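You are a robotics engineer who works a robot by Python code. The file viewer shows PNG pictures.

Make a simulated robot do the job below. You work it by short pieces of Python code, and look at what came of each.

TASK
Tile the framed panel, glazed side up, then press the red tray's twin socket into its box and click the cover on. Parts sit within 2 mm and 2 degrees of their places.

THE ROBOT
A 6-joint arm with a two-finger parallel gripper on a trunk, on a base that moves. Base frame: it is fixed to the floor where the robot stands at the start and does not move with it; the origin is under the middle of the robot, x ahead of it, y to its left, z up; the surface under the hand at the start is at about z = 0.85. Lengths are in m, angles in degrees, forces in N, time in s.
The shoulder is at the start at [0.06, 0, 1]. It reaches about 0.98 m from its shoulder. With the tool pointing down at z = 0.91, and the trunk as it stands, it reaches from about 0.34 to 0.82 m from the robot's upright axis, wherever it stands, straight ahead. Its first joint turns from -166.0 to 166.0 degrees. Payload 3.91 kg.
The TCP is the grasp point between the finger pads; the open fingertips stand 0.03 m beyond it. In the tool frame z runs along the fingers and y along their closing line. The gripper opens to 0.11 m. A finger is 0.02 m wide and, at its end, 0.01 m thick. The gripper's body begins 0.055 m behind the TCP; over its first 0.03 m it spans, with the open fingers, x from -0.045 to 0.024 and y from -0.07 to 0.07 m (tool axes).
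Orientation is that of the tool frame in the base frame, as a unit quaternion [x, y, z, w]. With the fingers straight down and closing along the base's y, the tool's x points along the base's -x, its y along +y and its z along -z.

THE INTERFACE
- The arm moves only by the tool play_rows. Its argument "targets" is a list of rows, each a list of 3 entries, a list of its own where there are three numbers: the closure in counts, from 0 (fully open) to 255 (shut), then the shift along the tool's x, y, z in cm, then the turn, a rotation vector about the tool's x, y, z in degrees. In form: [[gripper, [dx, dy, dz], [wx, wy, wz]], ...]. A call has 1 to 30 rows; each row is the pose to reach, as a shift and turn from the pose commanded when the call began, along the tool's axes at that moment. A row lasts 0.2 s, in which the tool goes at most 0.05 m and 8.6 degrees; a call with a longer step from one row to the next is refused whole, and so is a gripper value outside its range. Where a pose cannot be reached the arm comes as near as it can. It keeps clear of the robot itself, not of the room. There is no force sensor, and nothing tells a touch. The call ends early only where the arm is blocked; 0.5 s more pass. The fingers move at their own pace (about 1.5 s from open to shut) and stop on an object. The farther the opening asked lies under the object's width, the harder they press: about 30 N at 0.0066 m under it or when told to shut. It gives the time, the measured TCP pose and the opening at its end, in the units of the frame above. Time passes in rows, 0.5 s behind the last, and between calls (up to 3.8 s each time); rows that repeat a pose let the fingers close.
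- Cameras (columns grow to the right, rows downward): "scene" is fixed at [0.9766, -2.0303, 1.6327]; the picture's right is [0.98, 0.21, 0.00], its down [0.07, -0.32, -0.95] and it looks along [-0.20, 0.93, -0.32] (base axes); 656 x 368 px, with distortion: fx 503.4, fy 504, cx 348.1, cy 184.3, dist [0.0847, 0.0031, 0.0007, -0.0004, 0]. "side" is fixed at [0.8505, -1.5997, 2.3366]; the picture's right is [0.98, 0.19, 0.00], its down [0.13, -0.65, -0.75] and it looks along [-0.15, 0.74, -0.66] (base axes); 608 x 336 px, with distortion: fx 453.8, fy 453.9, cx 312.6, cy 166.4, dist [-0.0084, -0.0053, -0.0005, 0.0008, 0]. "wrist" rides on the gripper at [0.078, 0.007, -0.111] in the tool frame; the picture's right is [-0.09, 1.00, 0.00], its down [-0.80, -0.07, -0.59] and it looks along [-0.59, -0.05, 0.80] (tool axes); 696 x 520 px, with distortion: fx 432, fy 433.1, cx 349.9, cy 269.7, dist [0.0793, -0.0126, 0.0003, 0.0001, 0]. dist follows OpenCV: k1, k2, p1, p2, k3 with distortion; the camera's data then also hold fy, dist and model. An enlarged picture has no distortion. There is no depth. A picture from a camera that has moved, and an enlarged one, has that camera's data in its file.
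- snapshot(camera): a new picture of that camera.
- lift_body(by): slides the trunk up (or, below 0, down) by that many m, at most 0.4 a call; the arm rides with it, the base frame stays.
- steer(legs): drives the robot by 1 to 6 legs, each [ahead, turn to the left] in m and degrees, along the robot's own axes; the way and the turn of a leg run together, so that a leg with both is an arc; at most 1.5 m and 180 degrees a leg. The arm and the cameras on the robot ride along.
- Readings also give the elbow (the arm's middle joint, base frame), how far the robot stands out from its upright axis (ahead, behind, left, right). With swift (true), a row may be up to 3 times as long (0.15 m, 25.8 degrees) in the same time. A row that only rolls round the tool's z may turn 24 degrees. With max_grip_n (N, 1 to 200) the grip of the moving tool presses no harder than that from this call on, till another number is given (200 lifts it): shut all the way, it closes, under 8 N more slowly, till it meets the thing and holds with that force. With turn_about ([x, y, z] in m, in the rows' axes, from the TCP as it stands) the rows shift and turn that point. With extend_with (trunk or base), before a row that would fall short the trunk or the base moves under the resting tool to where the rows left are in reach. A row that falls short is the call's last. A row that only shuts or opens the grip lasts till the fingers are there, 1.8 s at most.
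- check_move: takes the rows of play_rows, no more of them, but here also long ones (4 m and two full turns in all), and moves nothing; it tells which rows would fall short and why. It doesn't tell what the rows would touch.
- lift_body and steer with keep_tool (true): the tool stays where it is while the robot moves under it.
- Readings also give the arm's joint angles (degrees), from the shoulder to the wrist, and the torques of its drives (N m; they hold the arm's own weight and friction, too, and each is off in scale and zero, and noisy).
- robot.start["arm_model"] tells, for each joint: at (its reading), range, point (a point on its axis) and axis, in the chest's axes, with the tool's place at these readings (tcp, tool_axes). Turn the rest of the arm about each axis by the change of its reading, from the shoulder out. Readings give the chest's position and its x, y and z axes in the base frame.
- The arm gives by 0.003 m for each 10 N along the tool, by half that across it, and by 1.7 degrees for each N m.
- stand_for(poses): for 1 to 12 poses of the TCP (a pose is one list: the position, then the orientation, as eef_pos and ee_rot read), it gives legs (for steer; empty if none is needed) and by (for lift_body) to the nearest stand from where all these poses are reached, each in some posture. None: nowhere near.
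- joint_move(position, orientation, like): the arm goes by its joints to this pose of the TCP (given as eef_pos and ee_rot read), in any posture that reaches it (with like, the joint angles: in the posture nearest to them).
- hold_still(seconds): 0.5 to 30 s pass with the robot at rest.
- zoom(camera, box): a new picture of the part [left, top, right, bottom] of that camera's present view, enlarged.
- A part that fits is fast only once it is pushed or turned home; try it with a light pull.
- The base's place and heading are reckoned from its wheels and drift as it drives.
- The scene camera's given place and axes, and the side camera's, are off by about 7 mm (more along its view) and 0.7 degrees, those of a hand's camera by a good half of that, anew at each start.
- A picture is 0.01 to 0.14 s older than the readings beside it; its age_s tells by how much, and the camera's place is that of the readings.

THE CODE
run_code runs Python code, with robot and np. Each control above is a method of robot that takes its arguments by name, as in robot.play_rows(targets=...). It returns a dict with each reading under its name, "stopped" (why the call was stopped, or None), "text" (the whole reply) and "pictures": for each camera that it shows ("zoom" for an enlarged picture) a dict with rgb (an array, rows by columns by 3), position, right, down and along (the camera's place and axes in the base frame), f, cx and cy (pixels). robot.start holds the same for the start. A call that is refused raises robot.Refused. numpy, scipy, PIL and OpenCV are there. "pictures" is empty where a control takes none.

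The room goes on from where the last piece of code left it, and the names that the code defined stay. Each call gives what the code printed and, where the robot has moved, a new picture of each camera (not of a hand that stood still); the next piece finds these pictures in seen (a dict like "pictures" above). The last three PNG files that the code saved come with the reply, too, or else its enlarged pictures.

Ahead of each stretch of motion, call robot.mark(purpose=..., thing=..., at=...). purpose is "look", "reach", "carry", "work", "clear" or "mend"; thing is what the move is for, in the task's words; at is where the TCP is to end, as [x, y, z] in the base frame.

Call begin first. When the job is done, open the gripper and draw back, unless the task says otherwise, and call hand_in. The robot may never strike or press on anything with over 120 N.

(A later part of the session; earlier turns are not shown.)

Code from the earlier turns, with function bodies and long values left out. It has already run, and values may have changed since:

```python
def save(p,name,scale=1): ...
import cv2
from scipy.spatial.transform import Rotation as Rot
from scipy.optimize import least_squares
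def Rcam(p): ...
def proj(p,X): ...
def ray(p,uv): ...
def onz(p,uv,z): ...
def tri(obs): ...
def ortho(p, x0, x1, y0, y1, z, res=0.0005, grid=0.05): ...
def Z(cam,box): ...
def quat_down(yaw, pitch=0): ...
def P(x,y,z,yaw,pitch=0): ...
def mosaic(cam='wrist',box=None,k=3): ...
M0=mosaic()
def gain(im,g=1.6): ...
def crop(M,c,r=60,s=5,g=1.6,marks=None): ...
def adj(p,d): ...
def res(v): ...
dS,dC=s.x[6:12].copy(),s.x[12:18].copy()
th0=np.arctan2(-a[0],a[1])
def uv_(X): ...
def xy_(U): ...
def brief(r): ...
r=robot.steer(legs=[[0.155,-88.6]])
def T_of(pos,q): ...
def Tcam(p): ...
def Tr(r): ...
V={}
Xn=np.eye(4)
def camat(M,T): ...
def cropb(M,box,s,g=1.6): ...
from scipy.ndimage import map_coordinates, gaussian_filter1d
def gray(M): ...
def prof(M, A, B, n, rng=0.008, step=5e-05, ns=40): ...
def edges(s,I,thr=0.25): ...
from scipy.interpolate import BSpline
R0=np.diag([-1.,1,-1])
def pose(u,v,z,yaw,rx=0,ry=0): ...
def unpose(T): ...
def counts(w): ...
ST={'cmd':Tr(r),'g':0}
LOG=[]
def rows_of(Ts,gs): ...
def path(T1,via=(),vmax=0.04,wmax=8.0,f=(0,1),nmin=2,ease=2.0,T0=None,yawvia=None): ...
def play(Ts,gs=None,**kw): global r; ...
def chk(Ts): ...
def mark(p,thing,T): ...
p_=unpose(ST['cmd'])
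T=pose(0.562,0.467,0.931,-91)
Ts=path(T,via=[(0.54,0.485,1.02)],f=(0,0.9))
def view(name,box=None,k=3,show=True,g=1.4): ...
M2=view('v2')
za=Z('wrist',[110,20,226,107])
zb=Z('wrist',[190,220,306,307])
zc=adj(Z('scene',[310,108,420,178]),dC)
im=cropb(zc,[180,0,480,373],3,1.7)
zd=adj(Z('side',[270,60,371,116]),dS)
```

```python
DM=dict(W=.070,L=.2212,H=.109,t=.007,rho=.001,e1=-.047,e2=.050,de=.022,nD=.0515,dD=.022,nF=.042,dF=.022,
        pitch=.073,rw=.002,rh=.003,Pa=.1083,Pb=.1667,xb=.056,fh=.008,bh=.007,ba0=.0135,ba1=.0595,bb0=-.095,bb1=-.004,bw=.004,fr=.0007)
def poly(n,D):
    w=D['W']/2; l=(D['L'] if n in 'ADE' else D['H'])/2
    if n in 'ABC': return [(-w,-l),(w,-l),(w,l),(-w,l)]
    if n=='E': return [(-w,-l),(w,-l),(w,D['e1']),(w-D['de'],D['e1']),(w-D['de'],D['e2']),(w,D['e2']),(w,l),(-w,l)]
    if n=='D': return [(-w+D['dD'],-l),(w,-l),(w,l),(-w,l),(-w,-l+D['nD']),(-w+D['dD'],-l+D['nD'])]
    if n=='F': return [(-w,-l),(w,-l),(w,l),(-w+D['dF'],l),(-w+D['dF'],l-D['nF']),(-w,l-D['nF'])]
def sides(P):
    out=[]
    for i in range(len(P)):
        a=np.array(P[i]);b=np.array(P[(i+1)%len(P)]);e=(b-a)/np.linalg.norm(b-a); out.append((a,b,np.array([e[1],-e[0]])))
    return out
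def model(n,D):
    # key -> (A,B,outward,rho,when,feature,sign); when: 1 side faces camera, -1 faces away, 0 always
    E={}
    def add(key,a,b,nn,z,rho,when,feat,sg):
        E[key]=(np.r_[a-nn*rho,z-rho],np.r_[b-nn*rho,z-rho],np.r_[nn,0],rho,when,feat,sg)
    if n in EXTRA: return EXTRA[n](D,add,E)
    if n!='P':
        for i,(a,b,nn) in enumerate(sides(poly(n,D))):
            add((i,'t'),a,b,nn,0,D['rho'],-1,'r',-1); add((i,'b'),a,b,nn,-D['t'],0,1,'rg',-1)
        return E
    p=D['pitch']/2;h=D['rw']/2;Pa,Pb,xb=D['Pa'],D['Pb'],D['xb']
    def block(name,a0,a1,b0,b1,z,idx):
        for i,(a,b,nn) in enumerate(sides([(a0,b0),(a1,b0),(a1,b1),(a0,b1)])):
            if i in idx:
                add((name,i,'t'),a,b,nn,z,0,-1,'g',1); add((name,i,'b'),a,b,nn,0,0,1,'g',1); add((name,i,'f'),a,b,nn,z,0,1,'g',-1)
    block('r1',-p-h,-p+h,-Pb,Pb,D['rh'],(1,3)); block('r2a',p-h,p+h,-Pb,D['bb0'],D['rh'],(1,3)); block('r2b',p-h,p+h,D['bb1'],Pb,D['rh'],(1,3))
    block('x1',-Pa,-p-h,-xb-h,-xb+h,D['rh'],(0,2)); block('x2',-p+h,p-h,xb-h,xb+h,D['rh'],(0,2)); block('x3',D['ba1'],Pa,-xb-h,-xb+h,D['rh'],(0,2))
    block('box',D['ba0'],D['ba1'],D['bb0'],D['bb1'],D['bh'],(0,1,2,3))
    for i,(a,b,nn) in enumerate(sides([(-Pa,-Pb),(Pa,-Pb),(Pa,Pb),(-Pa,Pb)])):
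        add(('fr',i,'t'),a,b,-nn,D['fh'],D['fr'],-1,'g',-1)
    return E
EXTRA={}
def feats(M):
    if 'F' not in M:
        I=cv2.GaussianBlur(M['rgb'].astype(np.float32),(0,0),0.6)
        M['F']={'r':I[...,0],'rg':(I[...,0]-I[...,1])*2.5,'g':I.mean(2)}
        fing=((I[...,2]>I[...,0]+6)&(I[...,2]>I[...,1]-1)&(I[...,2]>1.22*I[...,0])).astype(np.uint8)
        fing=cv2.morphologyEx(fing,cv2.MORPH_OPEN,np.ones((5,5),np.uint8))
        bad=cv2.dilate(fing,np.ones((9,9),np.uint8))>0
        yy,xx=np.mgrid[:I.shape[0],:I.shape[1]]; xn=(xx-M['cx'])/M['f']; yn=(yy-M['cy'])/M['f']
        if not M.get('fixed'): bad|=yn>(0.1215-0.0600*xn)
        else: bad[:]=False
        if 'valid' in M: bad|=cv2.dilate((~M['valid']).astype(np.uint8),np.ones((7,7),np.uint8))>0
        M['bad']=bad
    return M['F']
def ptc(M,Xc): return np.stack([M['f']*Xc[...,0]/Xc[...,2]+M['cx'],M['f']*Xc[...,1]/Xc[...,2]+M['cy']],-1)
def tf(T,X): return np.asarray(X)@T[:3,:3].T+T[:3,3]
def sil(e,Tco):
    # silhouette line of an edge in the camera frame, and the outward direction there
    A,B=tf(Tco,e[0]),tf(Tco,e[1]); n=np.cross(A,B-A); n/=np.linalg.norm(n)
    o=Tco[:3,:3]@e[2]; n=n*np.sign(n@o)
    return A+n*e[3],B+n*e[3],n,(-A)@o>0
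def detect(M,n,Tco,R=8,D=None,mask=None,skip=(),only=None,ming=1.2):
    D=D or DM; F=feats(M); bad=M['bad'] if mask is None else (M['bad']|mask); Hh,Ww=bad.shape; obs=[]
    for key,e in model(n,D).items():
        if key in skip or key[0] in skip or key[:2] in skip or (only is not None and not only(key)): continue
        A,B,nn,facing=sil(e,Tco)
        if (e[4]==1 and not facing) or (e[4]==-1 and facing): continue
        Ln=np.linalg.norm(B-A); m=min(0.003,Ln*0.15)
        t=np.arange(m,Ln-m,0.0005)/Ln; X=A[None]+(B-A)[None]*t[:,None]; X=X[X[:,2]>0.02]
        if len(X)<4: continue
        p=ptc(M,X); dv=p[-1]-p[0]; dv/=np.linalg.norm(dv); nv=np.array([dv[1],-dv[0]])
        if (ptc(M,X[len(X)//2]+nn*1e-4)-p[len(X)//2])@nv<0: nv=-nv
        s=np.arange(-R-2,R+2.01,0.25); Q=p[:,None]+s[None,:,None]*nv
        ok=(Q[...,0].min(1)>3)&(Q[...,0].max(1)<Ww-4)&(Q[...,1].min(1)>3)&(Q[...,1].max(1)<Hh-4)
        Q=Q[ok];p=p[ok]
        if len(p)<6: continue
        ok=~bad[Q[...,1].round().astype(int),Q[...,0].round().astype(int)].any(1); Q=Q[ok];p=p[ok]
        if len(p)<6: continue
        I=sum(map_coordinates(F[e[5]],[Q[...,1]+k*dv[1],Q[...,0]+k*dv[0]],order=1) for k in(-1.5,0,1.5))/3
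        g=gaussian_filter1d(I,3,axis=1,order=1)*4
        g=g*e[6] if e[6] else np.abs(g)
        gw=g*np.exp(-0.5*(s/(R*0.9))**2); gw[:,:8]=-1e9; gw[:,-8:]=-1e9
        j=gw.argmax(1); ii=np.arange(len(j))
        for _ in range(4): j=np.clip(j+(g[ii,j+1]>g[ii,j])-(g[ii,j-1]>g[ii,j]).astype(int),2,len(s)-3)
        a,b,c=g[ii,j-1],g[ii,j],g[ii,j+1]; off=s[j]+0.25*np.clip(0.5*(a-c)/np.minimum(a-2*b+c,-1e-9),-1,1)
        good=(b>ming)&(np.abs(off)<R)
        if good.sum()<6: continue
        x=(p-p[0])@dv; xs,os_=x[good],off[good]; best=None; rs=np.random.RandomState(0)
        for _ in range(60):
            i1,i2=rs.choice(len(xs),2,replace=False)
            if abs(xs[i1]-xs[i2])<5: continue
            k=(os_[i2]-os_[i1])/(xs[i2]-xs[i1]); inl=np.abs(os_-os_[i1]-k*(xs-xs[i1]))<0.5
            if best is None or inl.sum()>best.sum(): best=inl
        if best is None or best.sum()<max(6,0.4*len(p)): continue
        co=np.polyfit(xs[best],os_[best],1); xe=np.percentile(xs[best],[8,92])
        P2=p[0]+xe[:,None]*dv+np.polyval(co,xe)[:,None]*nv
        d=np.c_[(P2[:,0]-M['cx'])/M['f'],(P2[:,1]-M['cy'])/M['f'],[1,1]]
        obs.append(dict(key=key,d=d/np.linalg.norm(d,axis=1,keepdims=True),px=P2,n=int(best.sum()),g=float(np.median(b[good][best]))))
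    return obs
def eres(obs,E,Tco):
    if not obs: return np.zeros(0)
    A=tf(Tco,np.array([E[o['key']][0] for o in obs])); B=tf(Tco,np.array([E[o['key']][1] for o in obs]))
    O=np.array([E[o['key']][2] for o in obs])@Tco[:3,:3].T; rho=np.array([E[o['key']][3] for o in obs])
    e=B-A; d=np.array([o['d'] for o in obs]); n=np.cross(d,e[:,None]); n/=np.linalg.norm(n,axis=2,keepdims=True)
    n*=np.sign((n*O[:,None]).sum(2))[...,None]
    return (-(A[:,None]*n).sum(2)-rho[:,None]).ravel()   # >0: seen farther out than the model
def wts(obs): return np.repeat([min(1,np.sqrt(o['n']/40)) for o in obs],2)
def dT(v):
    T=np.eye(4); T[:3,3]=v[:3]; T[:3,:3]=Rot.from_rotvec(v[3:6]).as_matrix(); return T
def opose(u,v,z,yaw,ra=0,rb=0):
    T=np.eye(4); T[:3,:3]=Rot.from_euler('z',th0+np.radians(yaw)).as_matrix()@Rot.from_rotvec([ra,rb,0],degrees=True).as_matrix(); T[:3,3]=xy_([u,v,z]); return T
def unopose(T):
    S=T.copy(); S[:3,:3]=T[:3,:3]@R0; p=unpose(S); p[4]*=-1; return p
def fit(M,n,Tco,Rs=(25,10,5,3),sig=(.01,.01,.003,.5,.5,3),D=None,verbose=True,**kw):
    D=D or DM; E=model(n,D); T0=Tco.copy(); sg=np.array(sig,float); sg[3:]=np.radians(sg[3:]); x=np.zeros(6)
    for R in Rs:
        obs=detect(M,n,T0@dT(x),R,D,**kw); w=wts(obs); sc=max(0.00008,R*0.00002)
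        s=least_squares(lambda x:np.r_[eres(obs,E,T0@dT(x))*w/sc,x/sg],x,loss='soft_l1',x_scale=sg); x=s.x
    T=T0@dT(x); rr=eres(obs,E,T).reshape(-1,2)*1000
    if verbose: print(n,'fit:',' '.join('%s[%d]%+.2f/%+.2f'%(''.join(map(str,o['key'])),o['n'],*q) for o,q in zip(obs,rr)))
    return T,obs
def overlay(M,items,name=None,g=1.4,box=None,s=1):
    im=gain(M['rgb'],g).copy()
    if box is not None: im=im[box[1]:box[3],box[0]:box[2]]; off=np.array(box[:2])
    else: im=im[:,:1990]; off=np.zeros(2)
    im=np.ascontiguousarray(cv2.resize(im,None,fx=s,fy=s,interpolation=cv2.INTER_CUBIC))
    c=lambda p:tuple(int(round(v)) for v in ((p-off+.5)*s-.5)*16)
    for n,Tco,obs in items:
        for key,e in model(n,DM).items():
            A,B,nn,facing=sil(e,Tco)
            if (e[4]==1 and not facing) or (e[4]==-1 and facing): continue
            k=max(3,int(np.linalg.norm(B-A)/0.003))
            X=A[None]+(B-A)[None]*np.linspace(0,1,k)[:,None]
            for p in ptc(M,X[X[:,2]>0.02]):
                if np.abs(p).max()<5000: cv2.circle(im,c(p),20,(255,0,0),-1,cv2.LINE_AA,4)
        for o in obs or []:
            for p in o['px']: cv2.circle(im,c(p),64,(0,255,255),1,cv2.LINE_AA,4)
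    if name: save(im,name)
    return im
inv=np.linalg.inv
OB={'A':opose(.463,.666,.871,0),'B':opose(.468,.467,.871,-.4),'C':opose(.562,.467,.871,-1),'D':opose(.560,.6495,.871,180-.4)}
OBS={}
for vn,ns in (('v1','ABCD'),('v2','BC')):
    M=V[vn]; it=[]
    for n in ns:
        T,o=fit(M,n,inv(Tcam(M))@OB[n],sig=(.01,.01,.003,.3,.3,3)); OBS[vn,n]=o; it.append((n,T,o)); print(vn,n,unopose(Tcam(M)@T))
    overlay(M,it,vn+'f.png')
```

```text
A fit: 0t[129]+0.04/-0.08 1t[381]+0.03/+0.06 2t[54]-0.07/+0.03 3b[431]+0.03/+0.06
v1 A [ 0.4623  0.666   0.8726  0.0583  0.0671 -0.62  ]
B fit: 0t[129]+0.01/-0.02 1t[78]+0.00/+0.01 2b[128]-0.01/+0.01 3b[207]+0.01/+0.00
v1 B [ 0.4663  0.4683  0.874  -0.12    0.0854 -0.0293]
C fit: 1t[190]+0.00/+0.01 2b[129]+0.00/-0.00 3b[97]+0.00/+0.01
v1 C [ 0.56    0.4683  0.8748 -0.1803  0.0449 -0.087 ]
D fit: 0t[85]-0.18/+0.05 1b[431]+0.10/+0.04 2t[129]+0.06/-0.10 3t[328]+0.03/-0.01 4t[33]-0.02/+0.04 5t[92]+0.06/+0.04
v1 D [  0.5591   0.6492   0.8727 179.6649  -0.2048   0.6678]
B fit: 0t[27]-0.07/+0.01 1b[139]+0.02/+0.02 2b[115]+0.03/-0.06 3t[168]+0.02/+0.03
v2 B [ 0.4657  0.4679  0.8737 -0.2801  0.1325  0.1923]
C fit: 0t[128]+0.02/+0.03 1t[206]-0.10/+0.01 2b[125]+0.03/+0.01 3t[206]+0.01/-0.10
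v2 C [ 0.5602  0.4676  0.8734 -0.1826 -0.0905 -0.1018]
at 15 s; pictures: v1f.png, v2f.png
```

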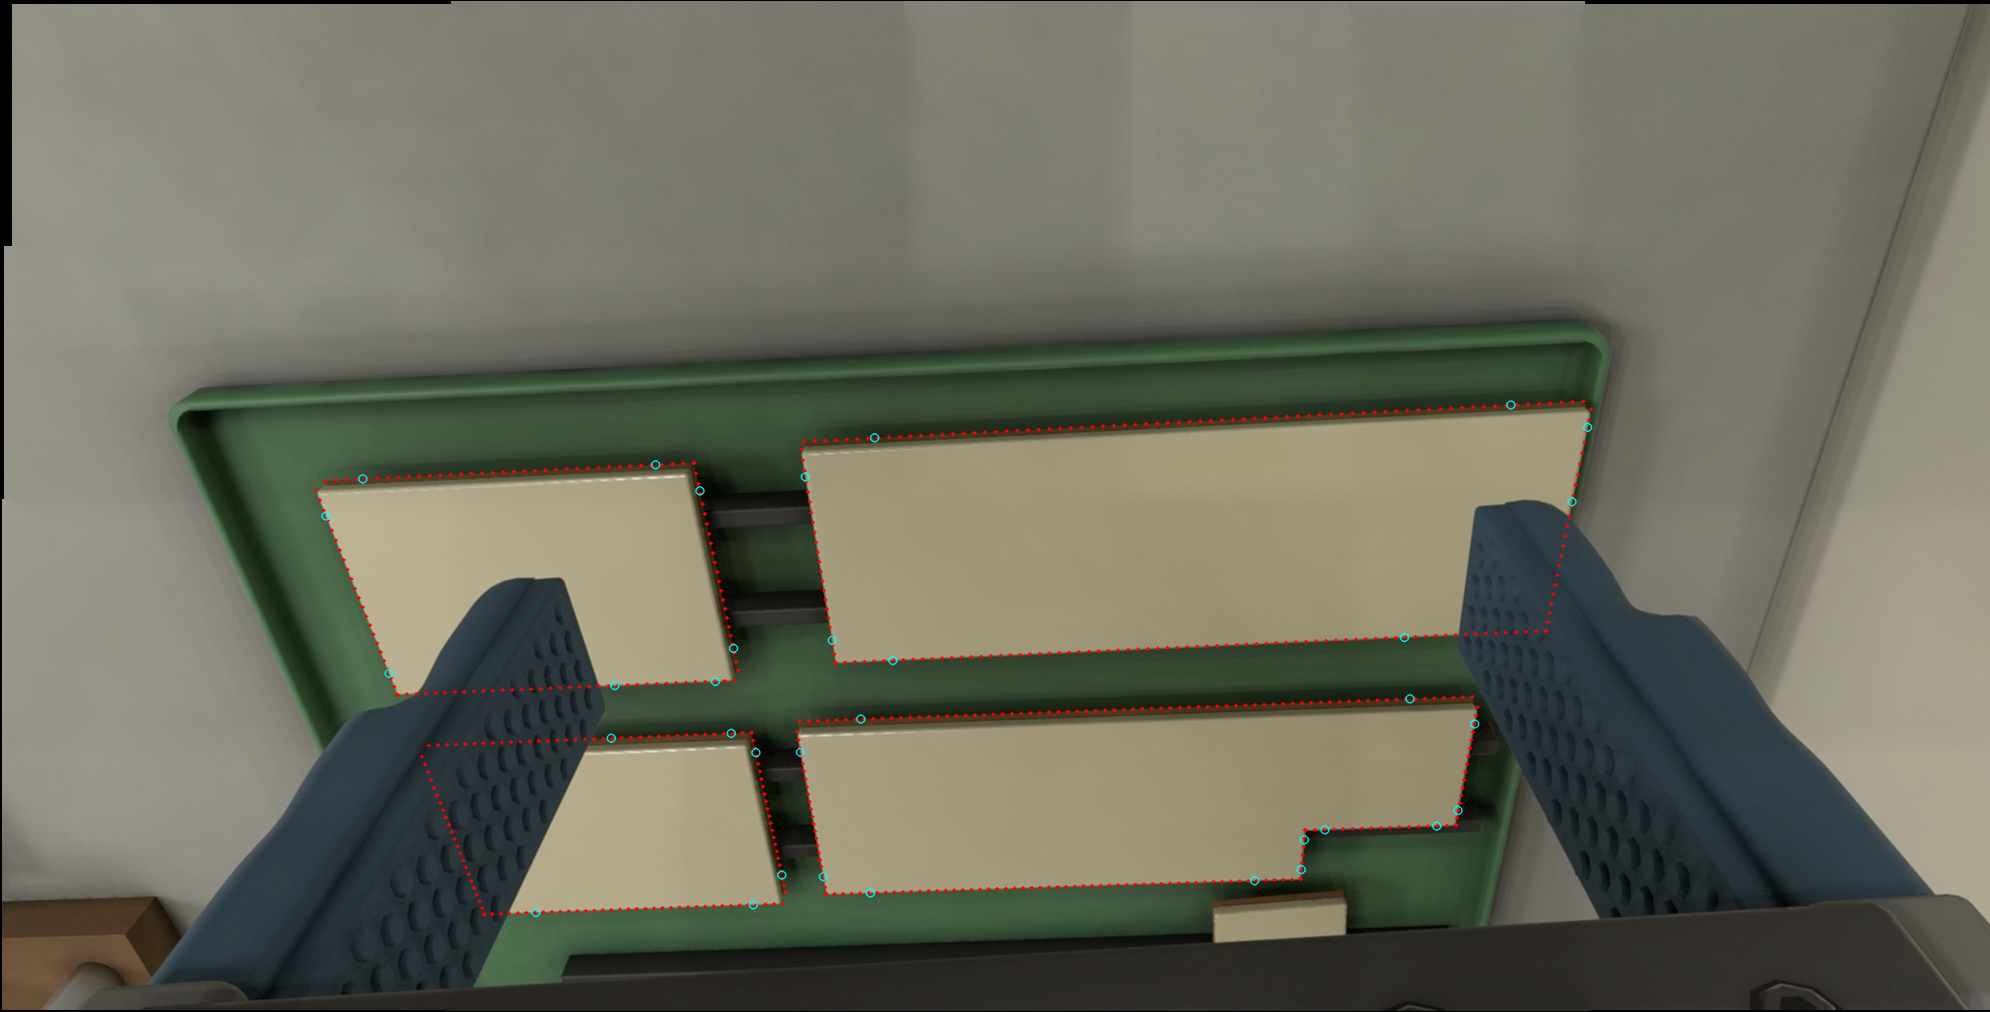

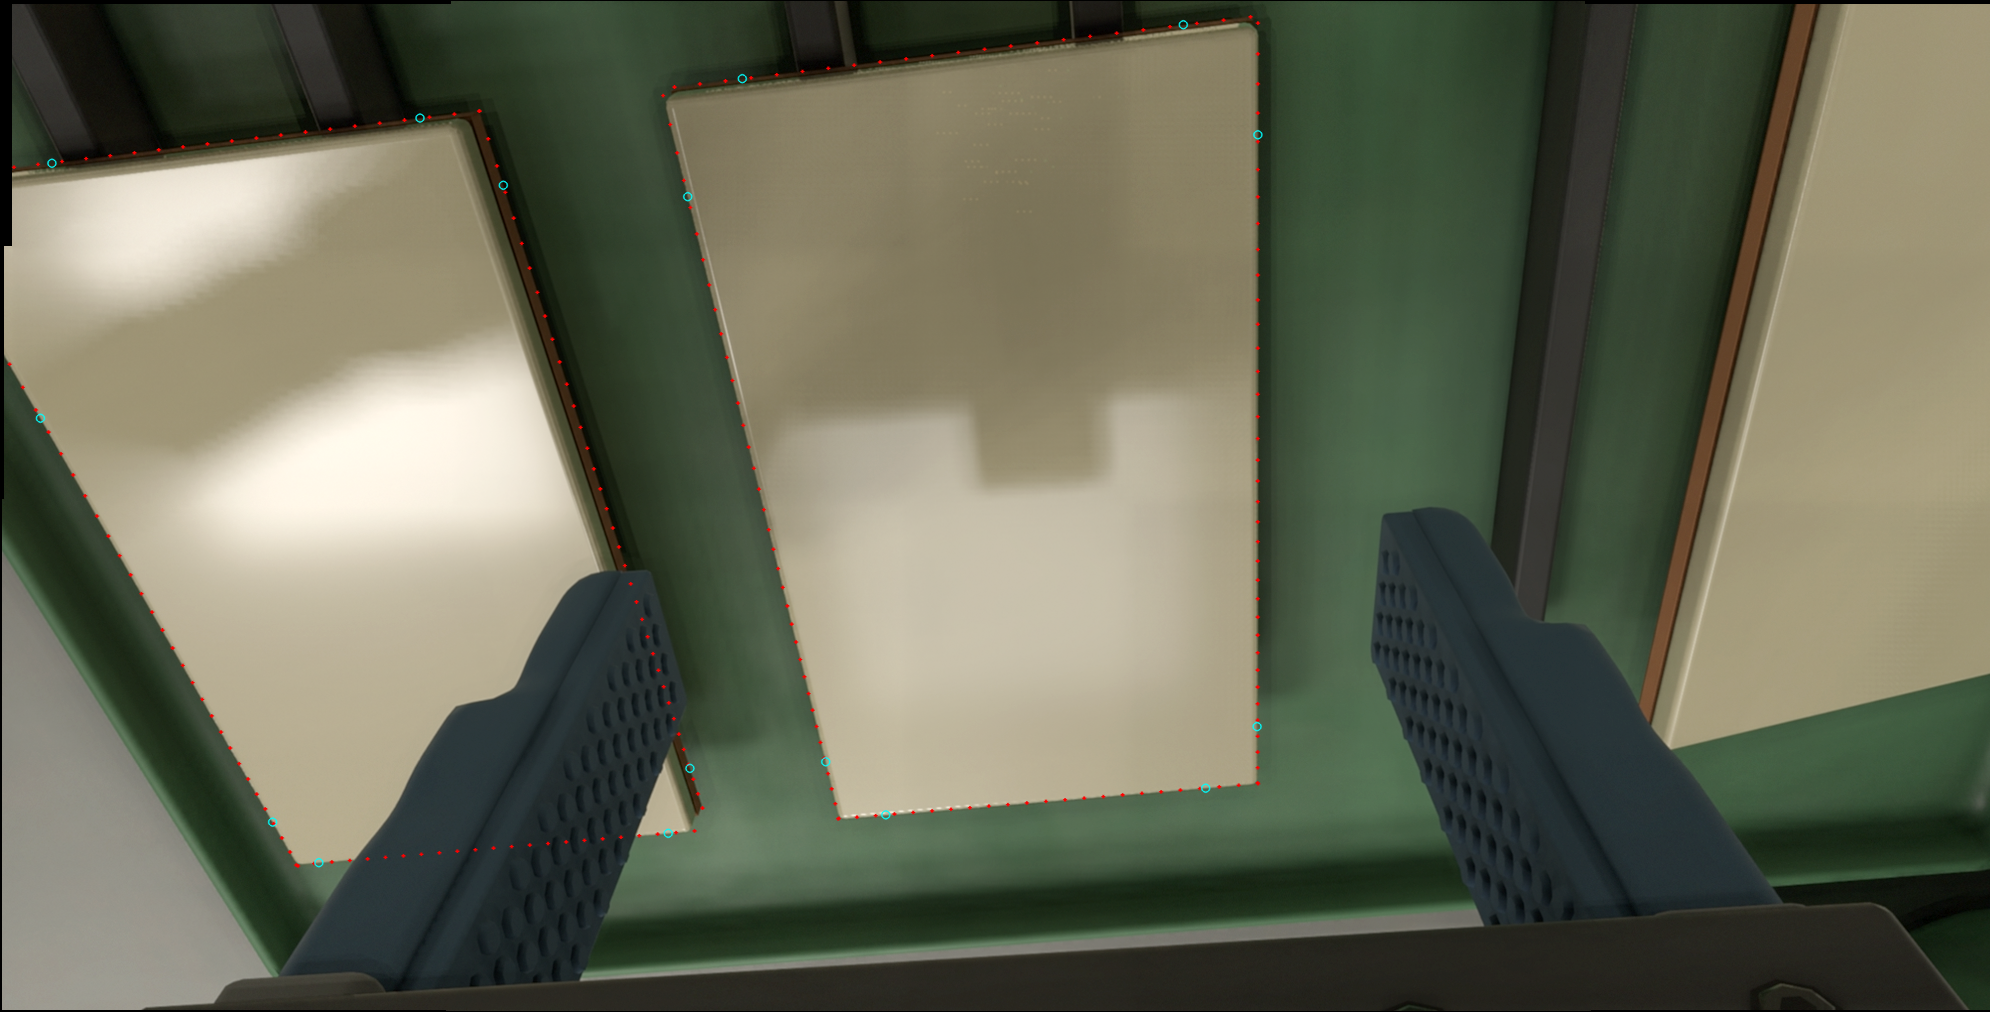

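```python
PB0=opose(0.4545,0.0473,0.862,-0.2)
T,o=fit(M0,'P',inv(Tcam(M0))@PB0,Rs=(10,6,4),sig=(.005,.005,.003,.3,.3,2),only=lambda k:k[0]!='box' or True); OBS['v0','P']=o; print(unopose(Tcam(M0)@T))
overlay(M0,[('P',T,o)],'a1.png',g=1.8,box=[0,0,1320,920],s=1.4)
def finger_lines(M,w):
    # inner bottom edge of each finger tip, and bottom edge of its near face, as planes through the camera
    I=cv2.GaussianBlur(M['rgb'].astype(np.float32),(0,0),0.6); out={}
    Mt=camat(M,Xn)
    for sg in(-1,1):
        for nm,A,B in (('in',[.007,sg*w/2,.03],[-.006,sg*w/2,.03]),('near',[.01,sg*(w/2+.0003),.03],[.01,sg*(w/2+.0022),.03])):
            if nm=='near': A[1]+=-.0006;B[1]+=-.0006
            p=proj(Mt,np.linspace(A,B,30)); dv=p[-1]-p[0]; dv/=np.linalg.norm(dv); nv=np.array([dv[1],-dv[0]]); s=np.arange(-14,14,.25)
            Q=p[:,None]+s[None,:,None]*nv
            g=sum(gaussian_filter1d(map_coordinates(I[...,c],[Q[...,1],Q[...,0]],order=1),3,axis=1,order=1)**2 for c in range(3))
            off=s[g.argmax(1)]; x=np.arange(30); co=np.polyfit(x,off,1); ok=np.abs(np.polyval(co,x)-off)<max(.5,np.median(np.abs(np.polyval(co,x)-off))*2); co=np.polyfit(x[ok],off[ok],1)
            out[sg,nm]=p[[0,-1]]+np.polyval(co,[0,29])[:,None]*nv
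    return out
for vn,w in (('v0',.1099),('v1',.1099),('v2',.088)):
    fl=finger_lines(V[vn],w); Mt=camat(V[vn],Xn)
    print(vn,{k:(onz(Mt,p,.03)[:,1 if k[1]=='in' else 0]*1000).round(2).tolist() for k,p in fl.items()})
```

```text
P fit: r11t[628]+0.14/+0.11 r13b[648]-0.00/-0.02 r13f[653]-0.08/-0.21 r2a1t[68]+0.03/-0.01 r2a3b[85]+0.08/+0.09 r2a3f[84]+0.00/-0.05 r2b1t[321]+0.02/+0.01 r2b3b[327]+0.07/+0.07 r2b3f[327]+0.01/-0.06 x10t[55]-0.09/-0.08 x12b[130]+0.30/+0.33 x12f[130]-0.08/-0.14 x20t[131]+0.01/+0.01 x22b[131]+0.06/+0.08 x22f[131]-0.22/-0.26 x30t[50]-0.03/-0.03 x32b[55]+0.13/+0.12 x32f[56]-0.17/-0.18 box0t[25]+0.72/+0.75 box1t[60]-0.03/-0.02 box2b[76]+0.20/+0.22 box2f[80]-0.20/-0.25 box3b[82]+0.06/+0.07 box3f[78]-0.03/-0.11 fr3t[553]-0.28/-0.23
[ 0.4542  0.0471  0.8627 -0.2068  0.0649  0.1445]
v0 {(-1, 'in'): [-55.12, -55.17], (-1, 'near'): [10.42, 10.43], (1, 'in'): [53.66, 53.61], (1, 'near'): [9.9, 9.9]}
v1 {(-1, 'in'): [-55.14, -55.19], (-1, 'near'): [10.4, 10.4], (1, 'in'): [53.66, 53.61], (1, 'near'): [9.91, 9.89]}
v2 {(-1, 'in'): [-44.5, -45.42], (-1, 'near'): [10.45, 10.48], (1, 'in'): [42.9, 42.84], (1, 'near'): [9.94, 9.94]}
at 15 s; pictures: a1.png
```

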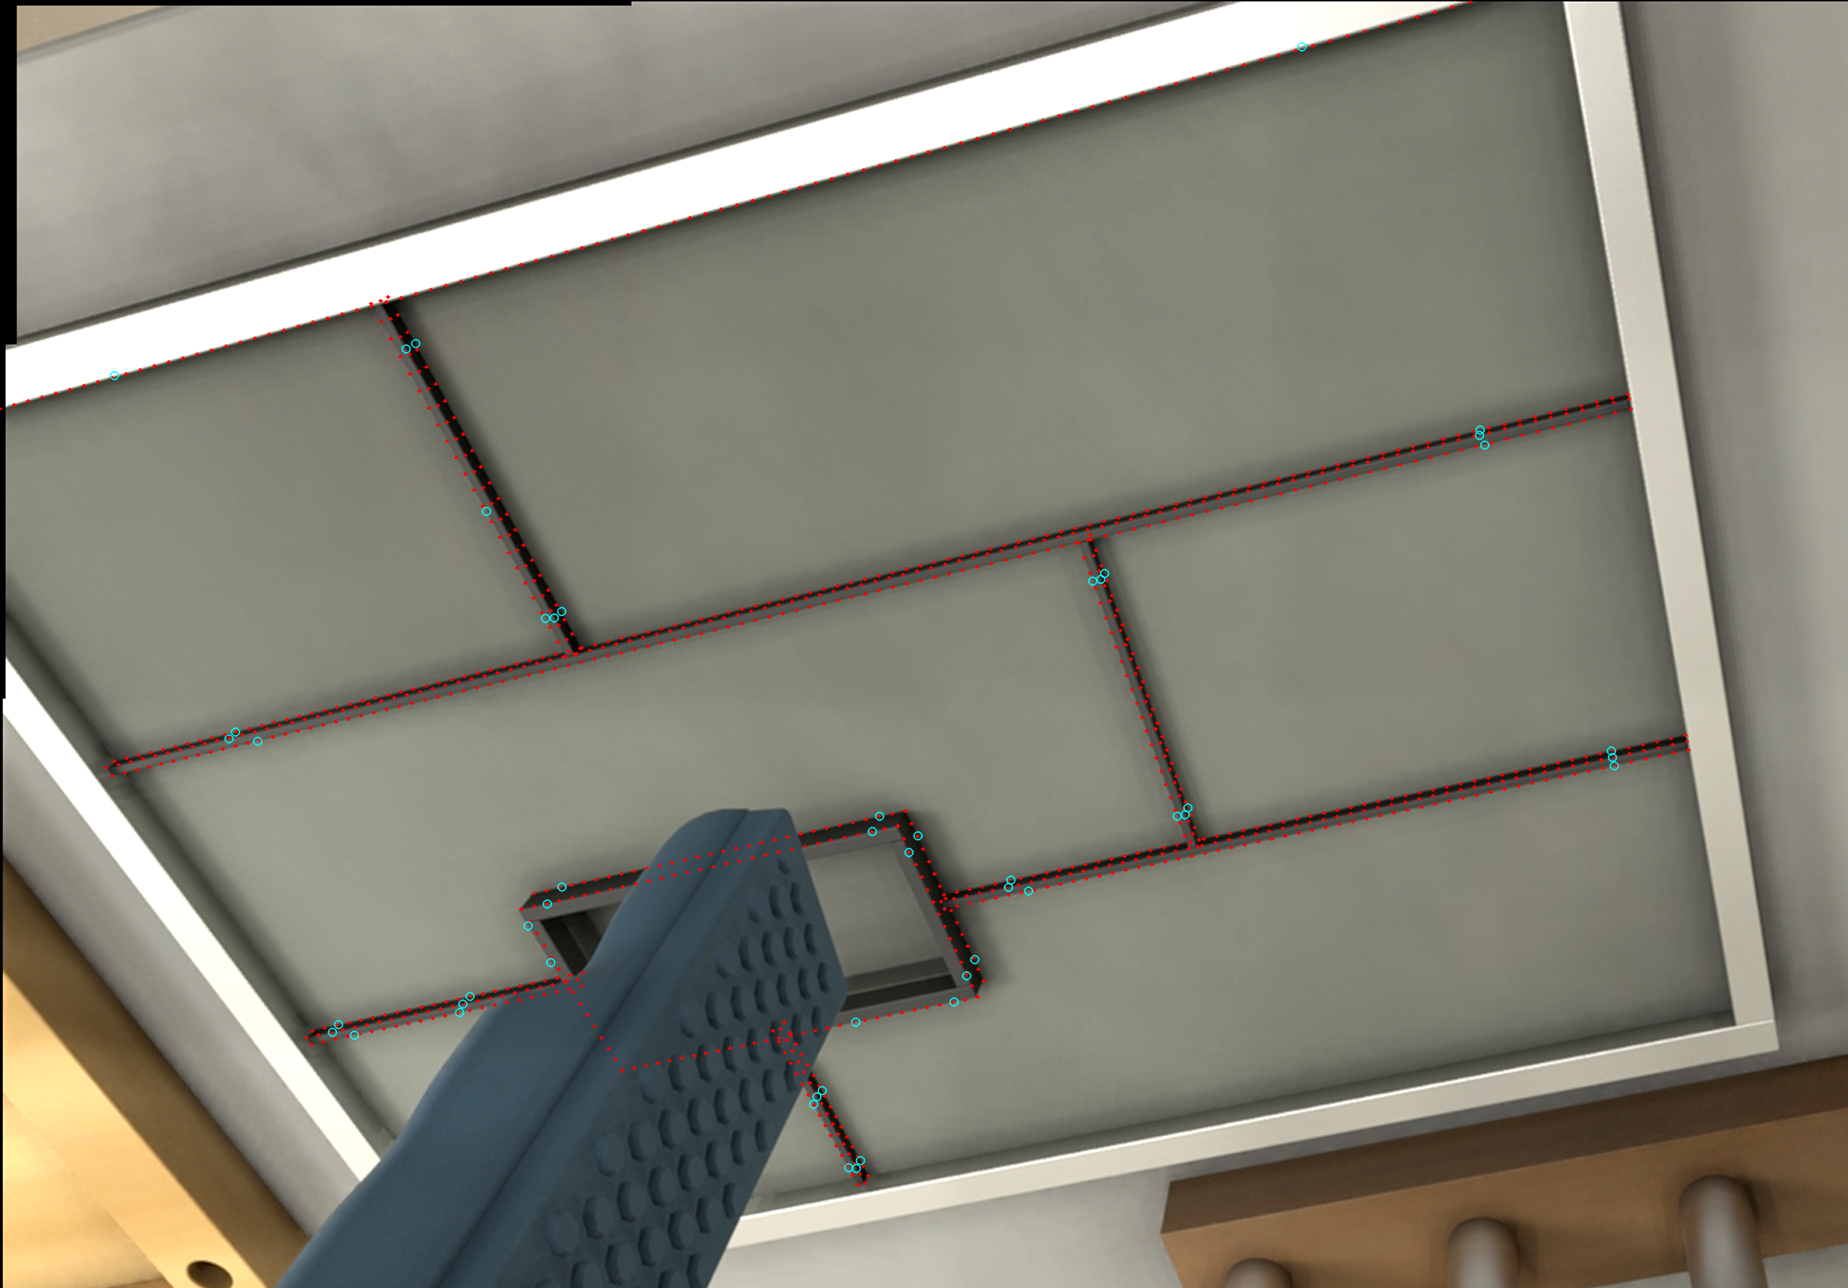

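```python
Cc=np.eye(4); Cc[:3,:3]=Rot.from_euler('z',-0.27,degrees=True).as_matrix()
Xc=Cc@Xn; Xc[2,3]-=0.0016
fl=finger_lines(V['v1'],.1099)
def fl_tool(M,fl,X):
    Mt=camat(M,X); return {k:(onz(Mt,p,.03)[:,1 if k[1]=='in' else 0]*1000).mean().round(2) for k,p in fl.items()}
q=fl_tool(V['v1'],fl,Xc); Xc[1,3]-=(q[-1,'in']+q[1,'in'])/2000; print(fl_tool(V['v1'],fl,Xc),Xc[:3,3])
def world(M,Tco): return M['cmd']@Xc@Tco      # in the frame of the commanded poses
TC,o=fit(M2,'C',inv(Tcam(M2))@OB['C'],sig=(.01,.01,.003,.3,.3,3))
p=unopose(world(M2,TC)); print(p)
TB,o=fit(M2,'B',inv(Tcam(M2))@OB['B'],sig=(.01,.01,.003,.3,.3,3)); print(unopose(world(M2,TB)))
T=pose(p[0],p[1],p[2]+0.03-0.0035,p[3]-90)
mark('reach','plain half tile',T)
play(path(T,vmax=0.015,nmin=4))
M3=view('v3',show=False)
T3,o=fit(M3,'C',inv(Xc)@inv(M3['cmd'])@world(M2,TC),sig=(.01,.01,.003,.3,.3,3)); print(unopose(world(M3,T3)),'in tool',(Xc@T3)[:3,3])
overlay(M3,[('C',T3,o)],'a1.png')
zc=adj(Z('scene',[310,128,420,190]),dC); save(cropb(zc,[200,100,440,300],5,1.7),'a2.png')
```

```text
{(-1, 'in'): np.float64(-55.02), (-1, 'near'): np.float64(9.36), (1, 'in'): np.float64(55.02), (1, 'near'): np.float64(9.39)} [ 0.078   0.0075 -0.1126]
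C fit: 0t[128]+0.02/+0.03 1t[206]-0.10/+0.01 2b[125]+0.03/+0.01 3t[206]+0.01/-0.10
[ 0.5609  0.4696  0.8726  0.2604  0.0088 -0.0999]
B fit: 0t[27]-0.07/+0.01 1b[139]+0.02/+0.02 2b[115]+0.03/-0.06 3t[168]+0.02/+0.03
[0.4663 0.4692 0.8729 0.1631 0.2317 0.1943]
cmd  [  0.5609   0.4696   0.8991 -89.7396   0.       0.    ]
read [  0.5608   0.4671   0.8984 -89.6724   0.0871  -0.0745] w 0.088 t 16.2
q [-9.1, 25.6, 0.0, 110.5, -0.1, 43.9, 100.8] tau [-0.13, -14.27, 0.22, -5.82, 0.01, -0.15, -0.13] chest [-0.0377, 0.3707, 1.0002]
v3 cam in tool [ 0.0788  0.0075 -0.1138] [-27.5955 -30.1209  91.5254] tool by cam [  0.5614   0.468    0.9012 -89.6294   0.0334  -0.0826]
C fit: 1t[200]-0.03/+0.03 2b[119]+0.01/-0.01 3t[204]+0.02/-0.02
[ 0.5615  0.469   0.8726  0.0352  0.3296 -0.0805] in tool [-0.0006  0.0006  0.0264]
at 16 s; pictures: scene, wrist, side, a1.png, a2.png
```

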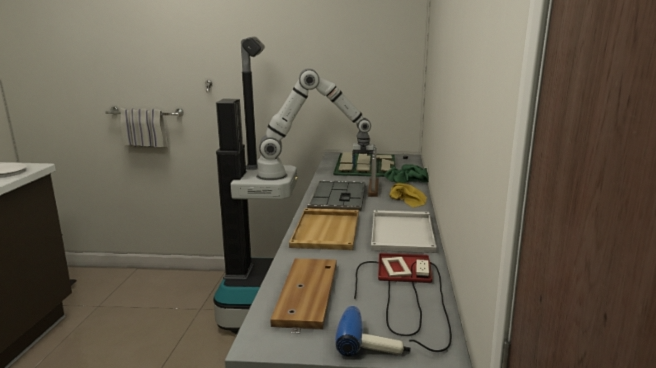

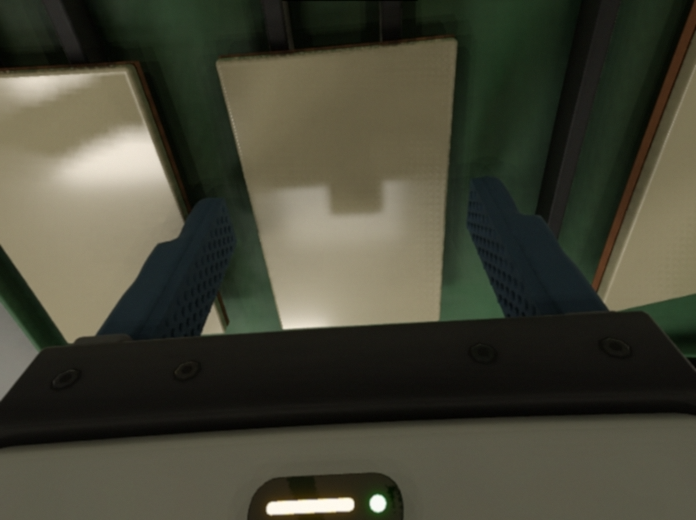

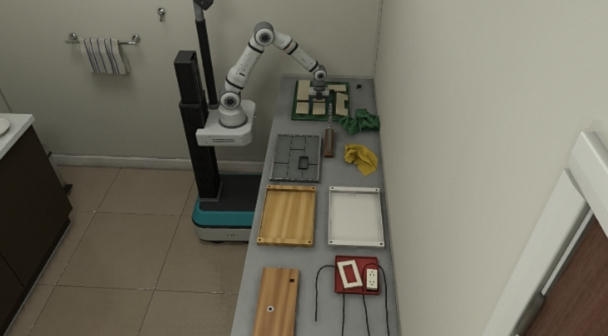

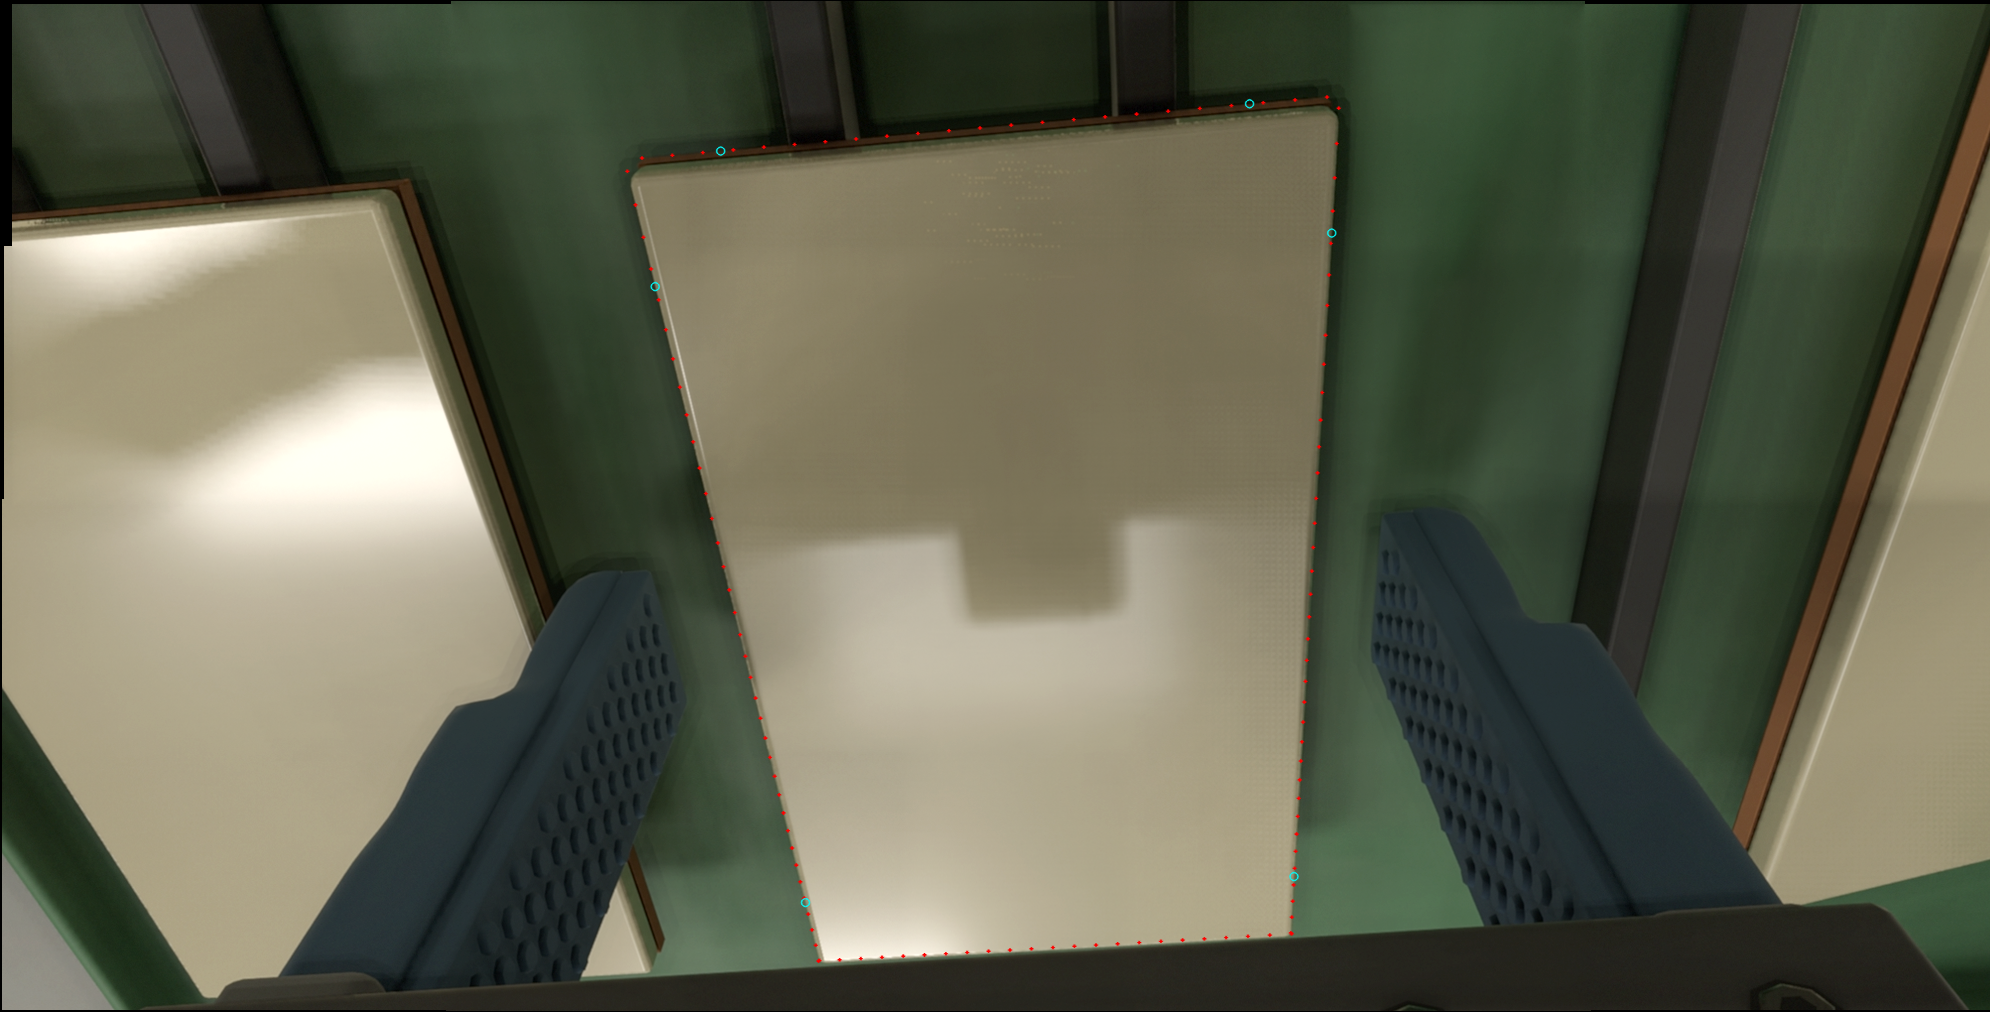

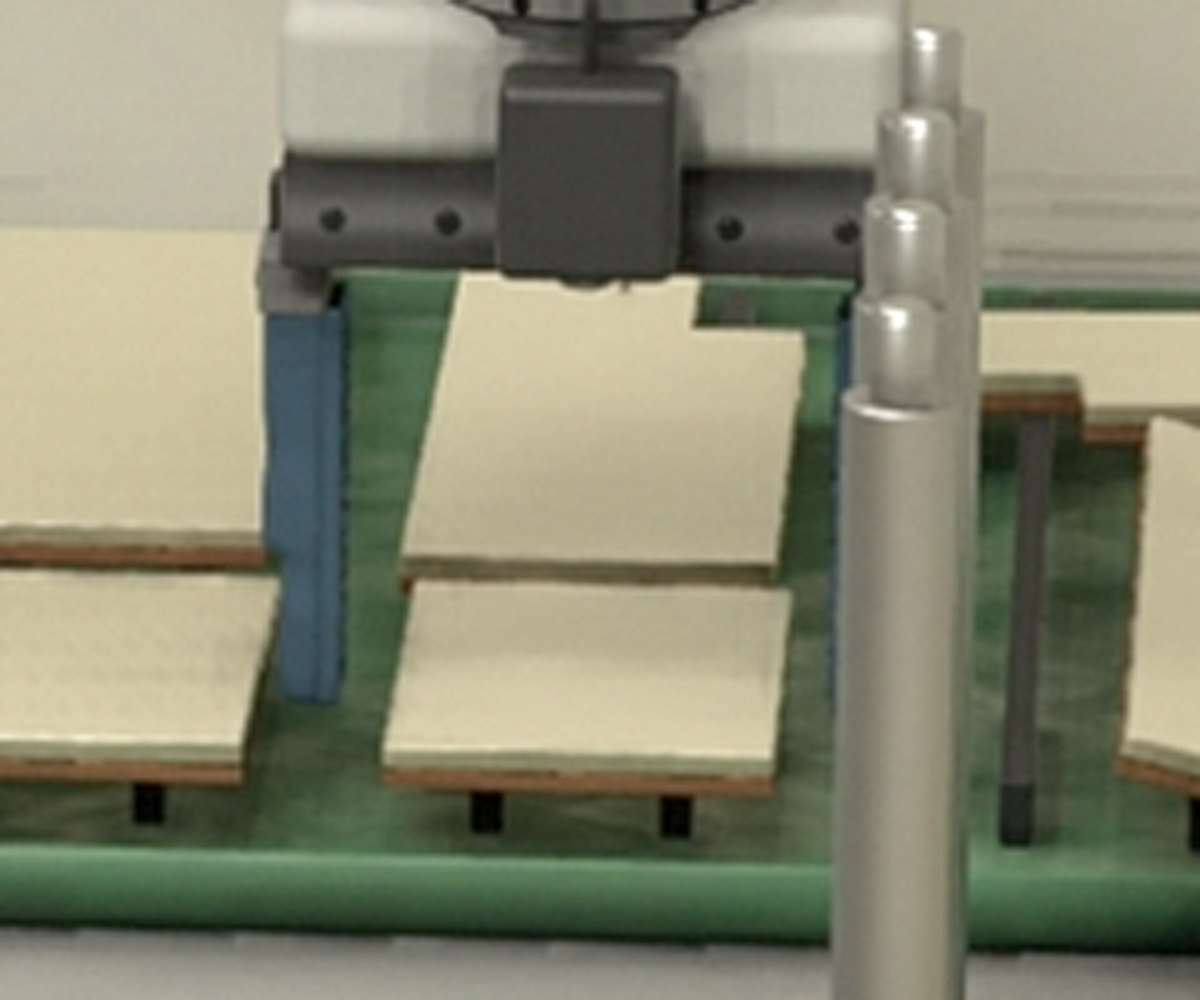

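```python
def zavg(cam,box,n=4):
    zs=[Z(cam,box) for _ in range(n)]; z=dict(zs[0]); z['rgb']=np.mean([q['rgb'].astype(np.float32) for q in zs],0); z['fixed']=True
    return adj(z,dC if cam=='scene' else dS) if cam!='wrist' else z
zc=zavg('scene',[310,128,420,190])
im=zc['rgb']
def col(im,x0,x1,y0,y1,f):
    I=f(im[y0:y1,x0:x1]).mean(1); s=np.arange(0,y1-y0-1,.05); J=map_coordinates(I,[s],order=3,mode='nearest'); g=gaussian_filter1d(J,10,order=1)*20
    return [(round(y0+s[i],2),round(float(g[i]),1)) for i in range(5,len(s)-5) if abs(g[i])>=abs(g[i-1]) and abs(g[i])>abs(g[i+1]) and abs(g[i])>3]
print('finger',col(im,259,266,232,248,lambda a:(a[...,2]-a[...,1])*2),col(im,259,266,232,248,lambda a:a[...,2]))
for x in (286,346):
    print('tile',x,col(im,x-3,x+4,208,262,lambda a:a[...,0]))
print('B',col(im,232,242,208,262,lambda a:a[...,0]))
Tw=opose(0.5505,0.4775,0.871,0.6)
for nm,X in (('far',[-.03,.0545-.0007,0]),('near top',[-.025,-.0545+.0003,-.0003]),('near bot',[-.025,-.0545,-.007]),('tip',[-.048,-.0094+.0006,0]),('tip-4',[-.048,-.0094+.0006,-.004])): print(nm,proj(zc,tf(Tw,X)))
```

```text
finger [(np.float64(240.05), -11.4)] [(np.float64(239.1), -8.9)]
tile 286 [(np.float64(210.6), -33.6), (np.float64(212.85), 3.3), (np.float64(215.75), 33.2), (np.float64(217.95), -4.1), (np.float64(231.55), 4.0), (np.float64(234.75), 3.1), (np.float64(248.05), 4.8), (np.float64(249.8), -34.7), (np.float64(252.75), -10.9), (np.float64(256.95), -12.7)]
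tile 346 [(np.float64(212.15), -35.5), (np.float64(214.5), 4.0), (np.float64(216.95), 30.1), (np.float64(234.95), 4.9), (np.float64(249.15), 4.8), (np.float64(251.1), -31.2), (np.float64(254.45), -7.6), (np.float64(258.15), -10.9)]
B [(np.float64(208.8), -11.1), (np.float64(212.2), -18.3), (np.float64(214.4), 46.5), (np.float64(217.65), 3.6), (np.float64(236.4), 3.1), (np.float64(246.25), 5.1), (np.float64(248.3), -34.9), (np.float64(250.05), 3.6), (np.float64(251.6), -17.6), (np.float64(253.45), 8.5), (np.float64(255.75), -22.5)]
far [[288.6991 217.9542]]
near top [[288.9569 251.2533]]
near bot [[288.857  258.5245]]
tip [[265.8973 236.2497]]
tip-4 [[265.8577 240.4724]]
at 16 s; pictures: 111_zoom.png, 112_zoom.png, 113_zoom.png
```

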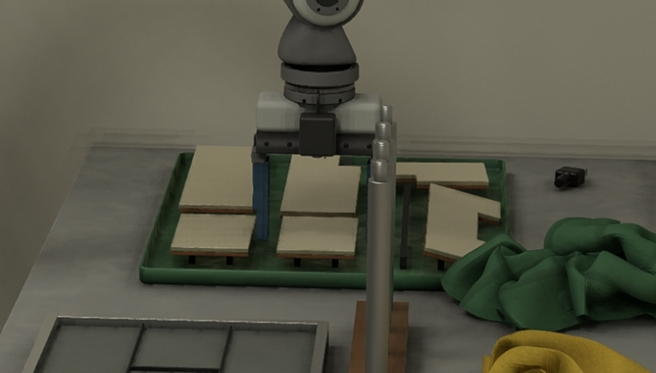

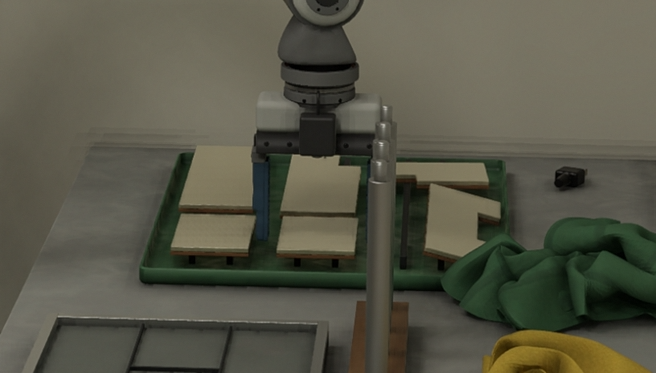

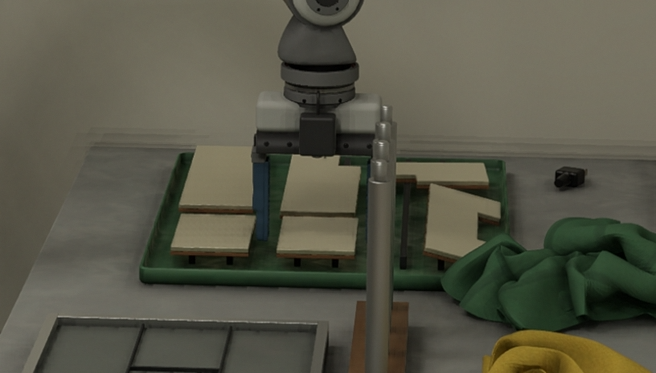

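```python
play([ST['cmd']],255,max_grip_n=15)
M4=view('v4',show=False)
T4,o=fit(M4,'C',T3,Rs=(10,5,3),sig=(.003,.003,.002,.5,.5,2)); print(unopose(world(M4,T4)),'in tool',(Xc@T4)[:3,3])
overlay(M4,[('C',T4,o)],'a1.png')
za=Z('wrist',[210,180,326,267]); zb=Z('wrist',[390,165,506,252])
save(np.hstack([gain(za['rgb'],1.8),gain(zb['rgb'],1.8)]),'a2.png',1.3)
```

```text
cmd  [  0.5609   0.4696   0.8991 -89.7396   0.       0.    ]
read [  0.5613   0.4672   0.8982 -89.834    0.087   -0.0746] w 0.0695 t 17.6
q [-9.1, 25.7, 0.0, 110.4, -0.1, 44.0, 100.8] tau [-0.23, -15.06, 0.18, -6.01, -0.02, -0.06, -0.09] chest [-0.0376, 0.3707, 1.0001]
v4 cam in tool [ 0.0796  0.0068 -0.1138] [-27.7098 -30.1789  91.3851] tool by cam [  0.5614   0.4685   0.9012 -89.668    0.0429  -0.2011]
C fit: 1t[161]-0.01/+0.01 2b[126]+0.01/-0.01 3t[173]+0.00/+0.00
[ 0.5607  0.4691  0.8733  0.0434  0.4404 -0.0025] in tool [-0.0005 -0.0002  0.0258]
at 18 s; pictures: scene, wrist, side, a1.png, a2.png
```

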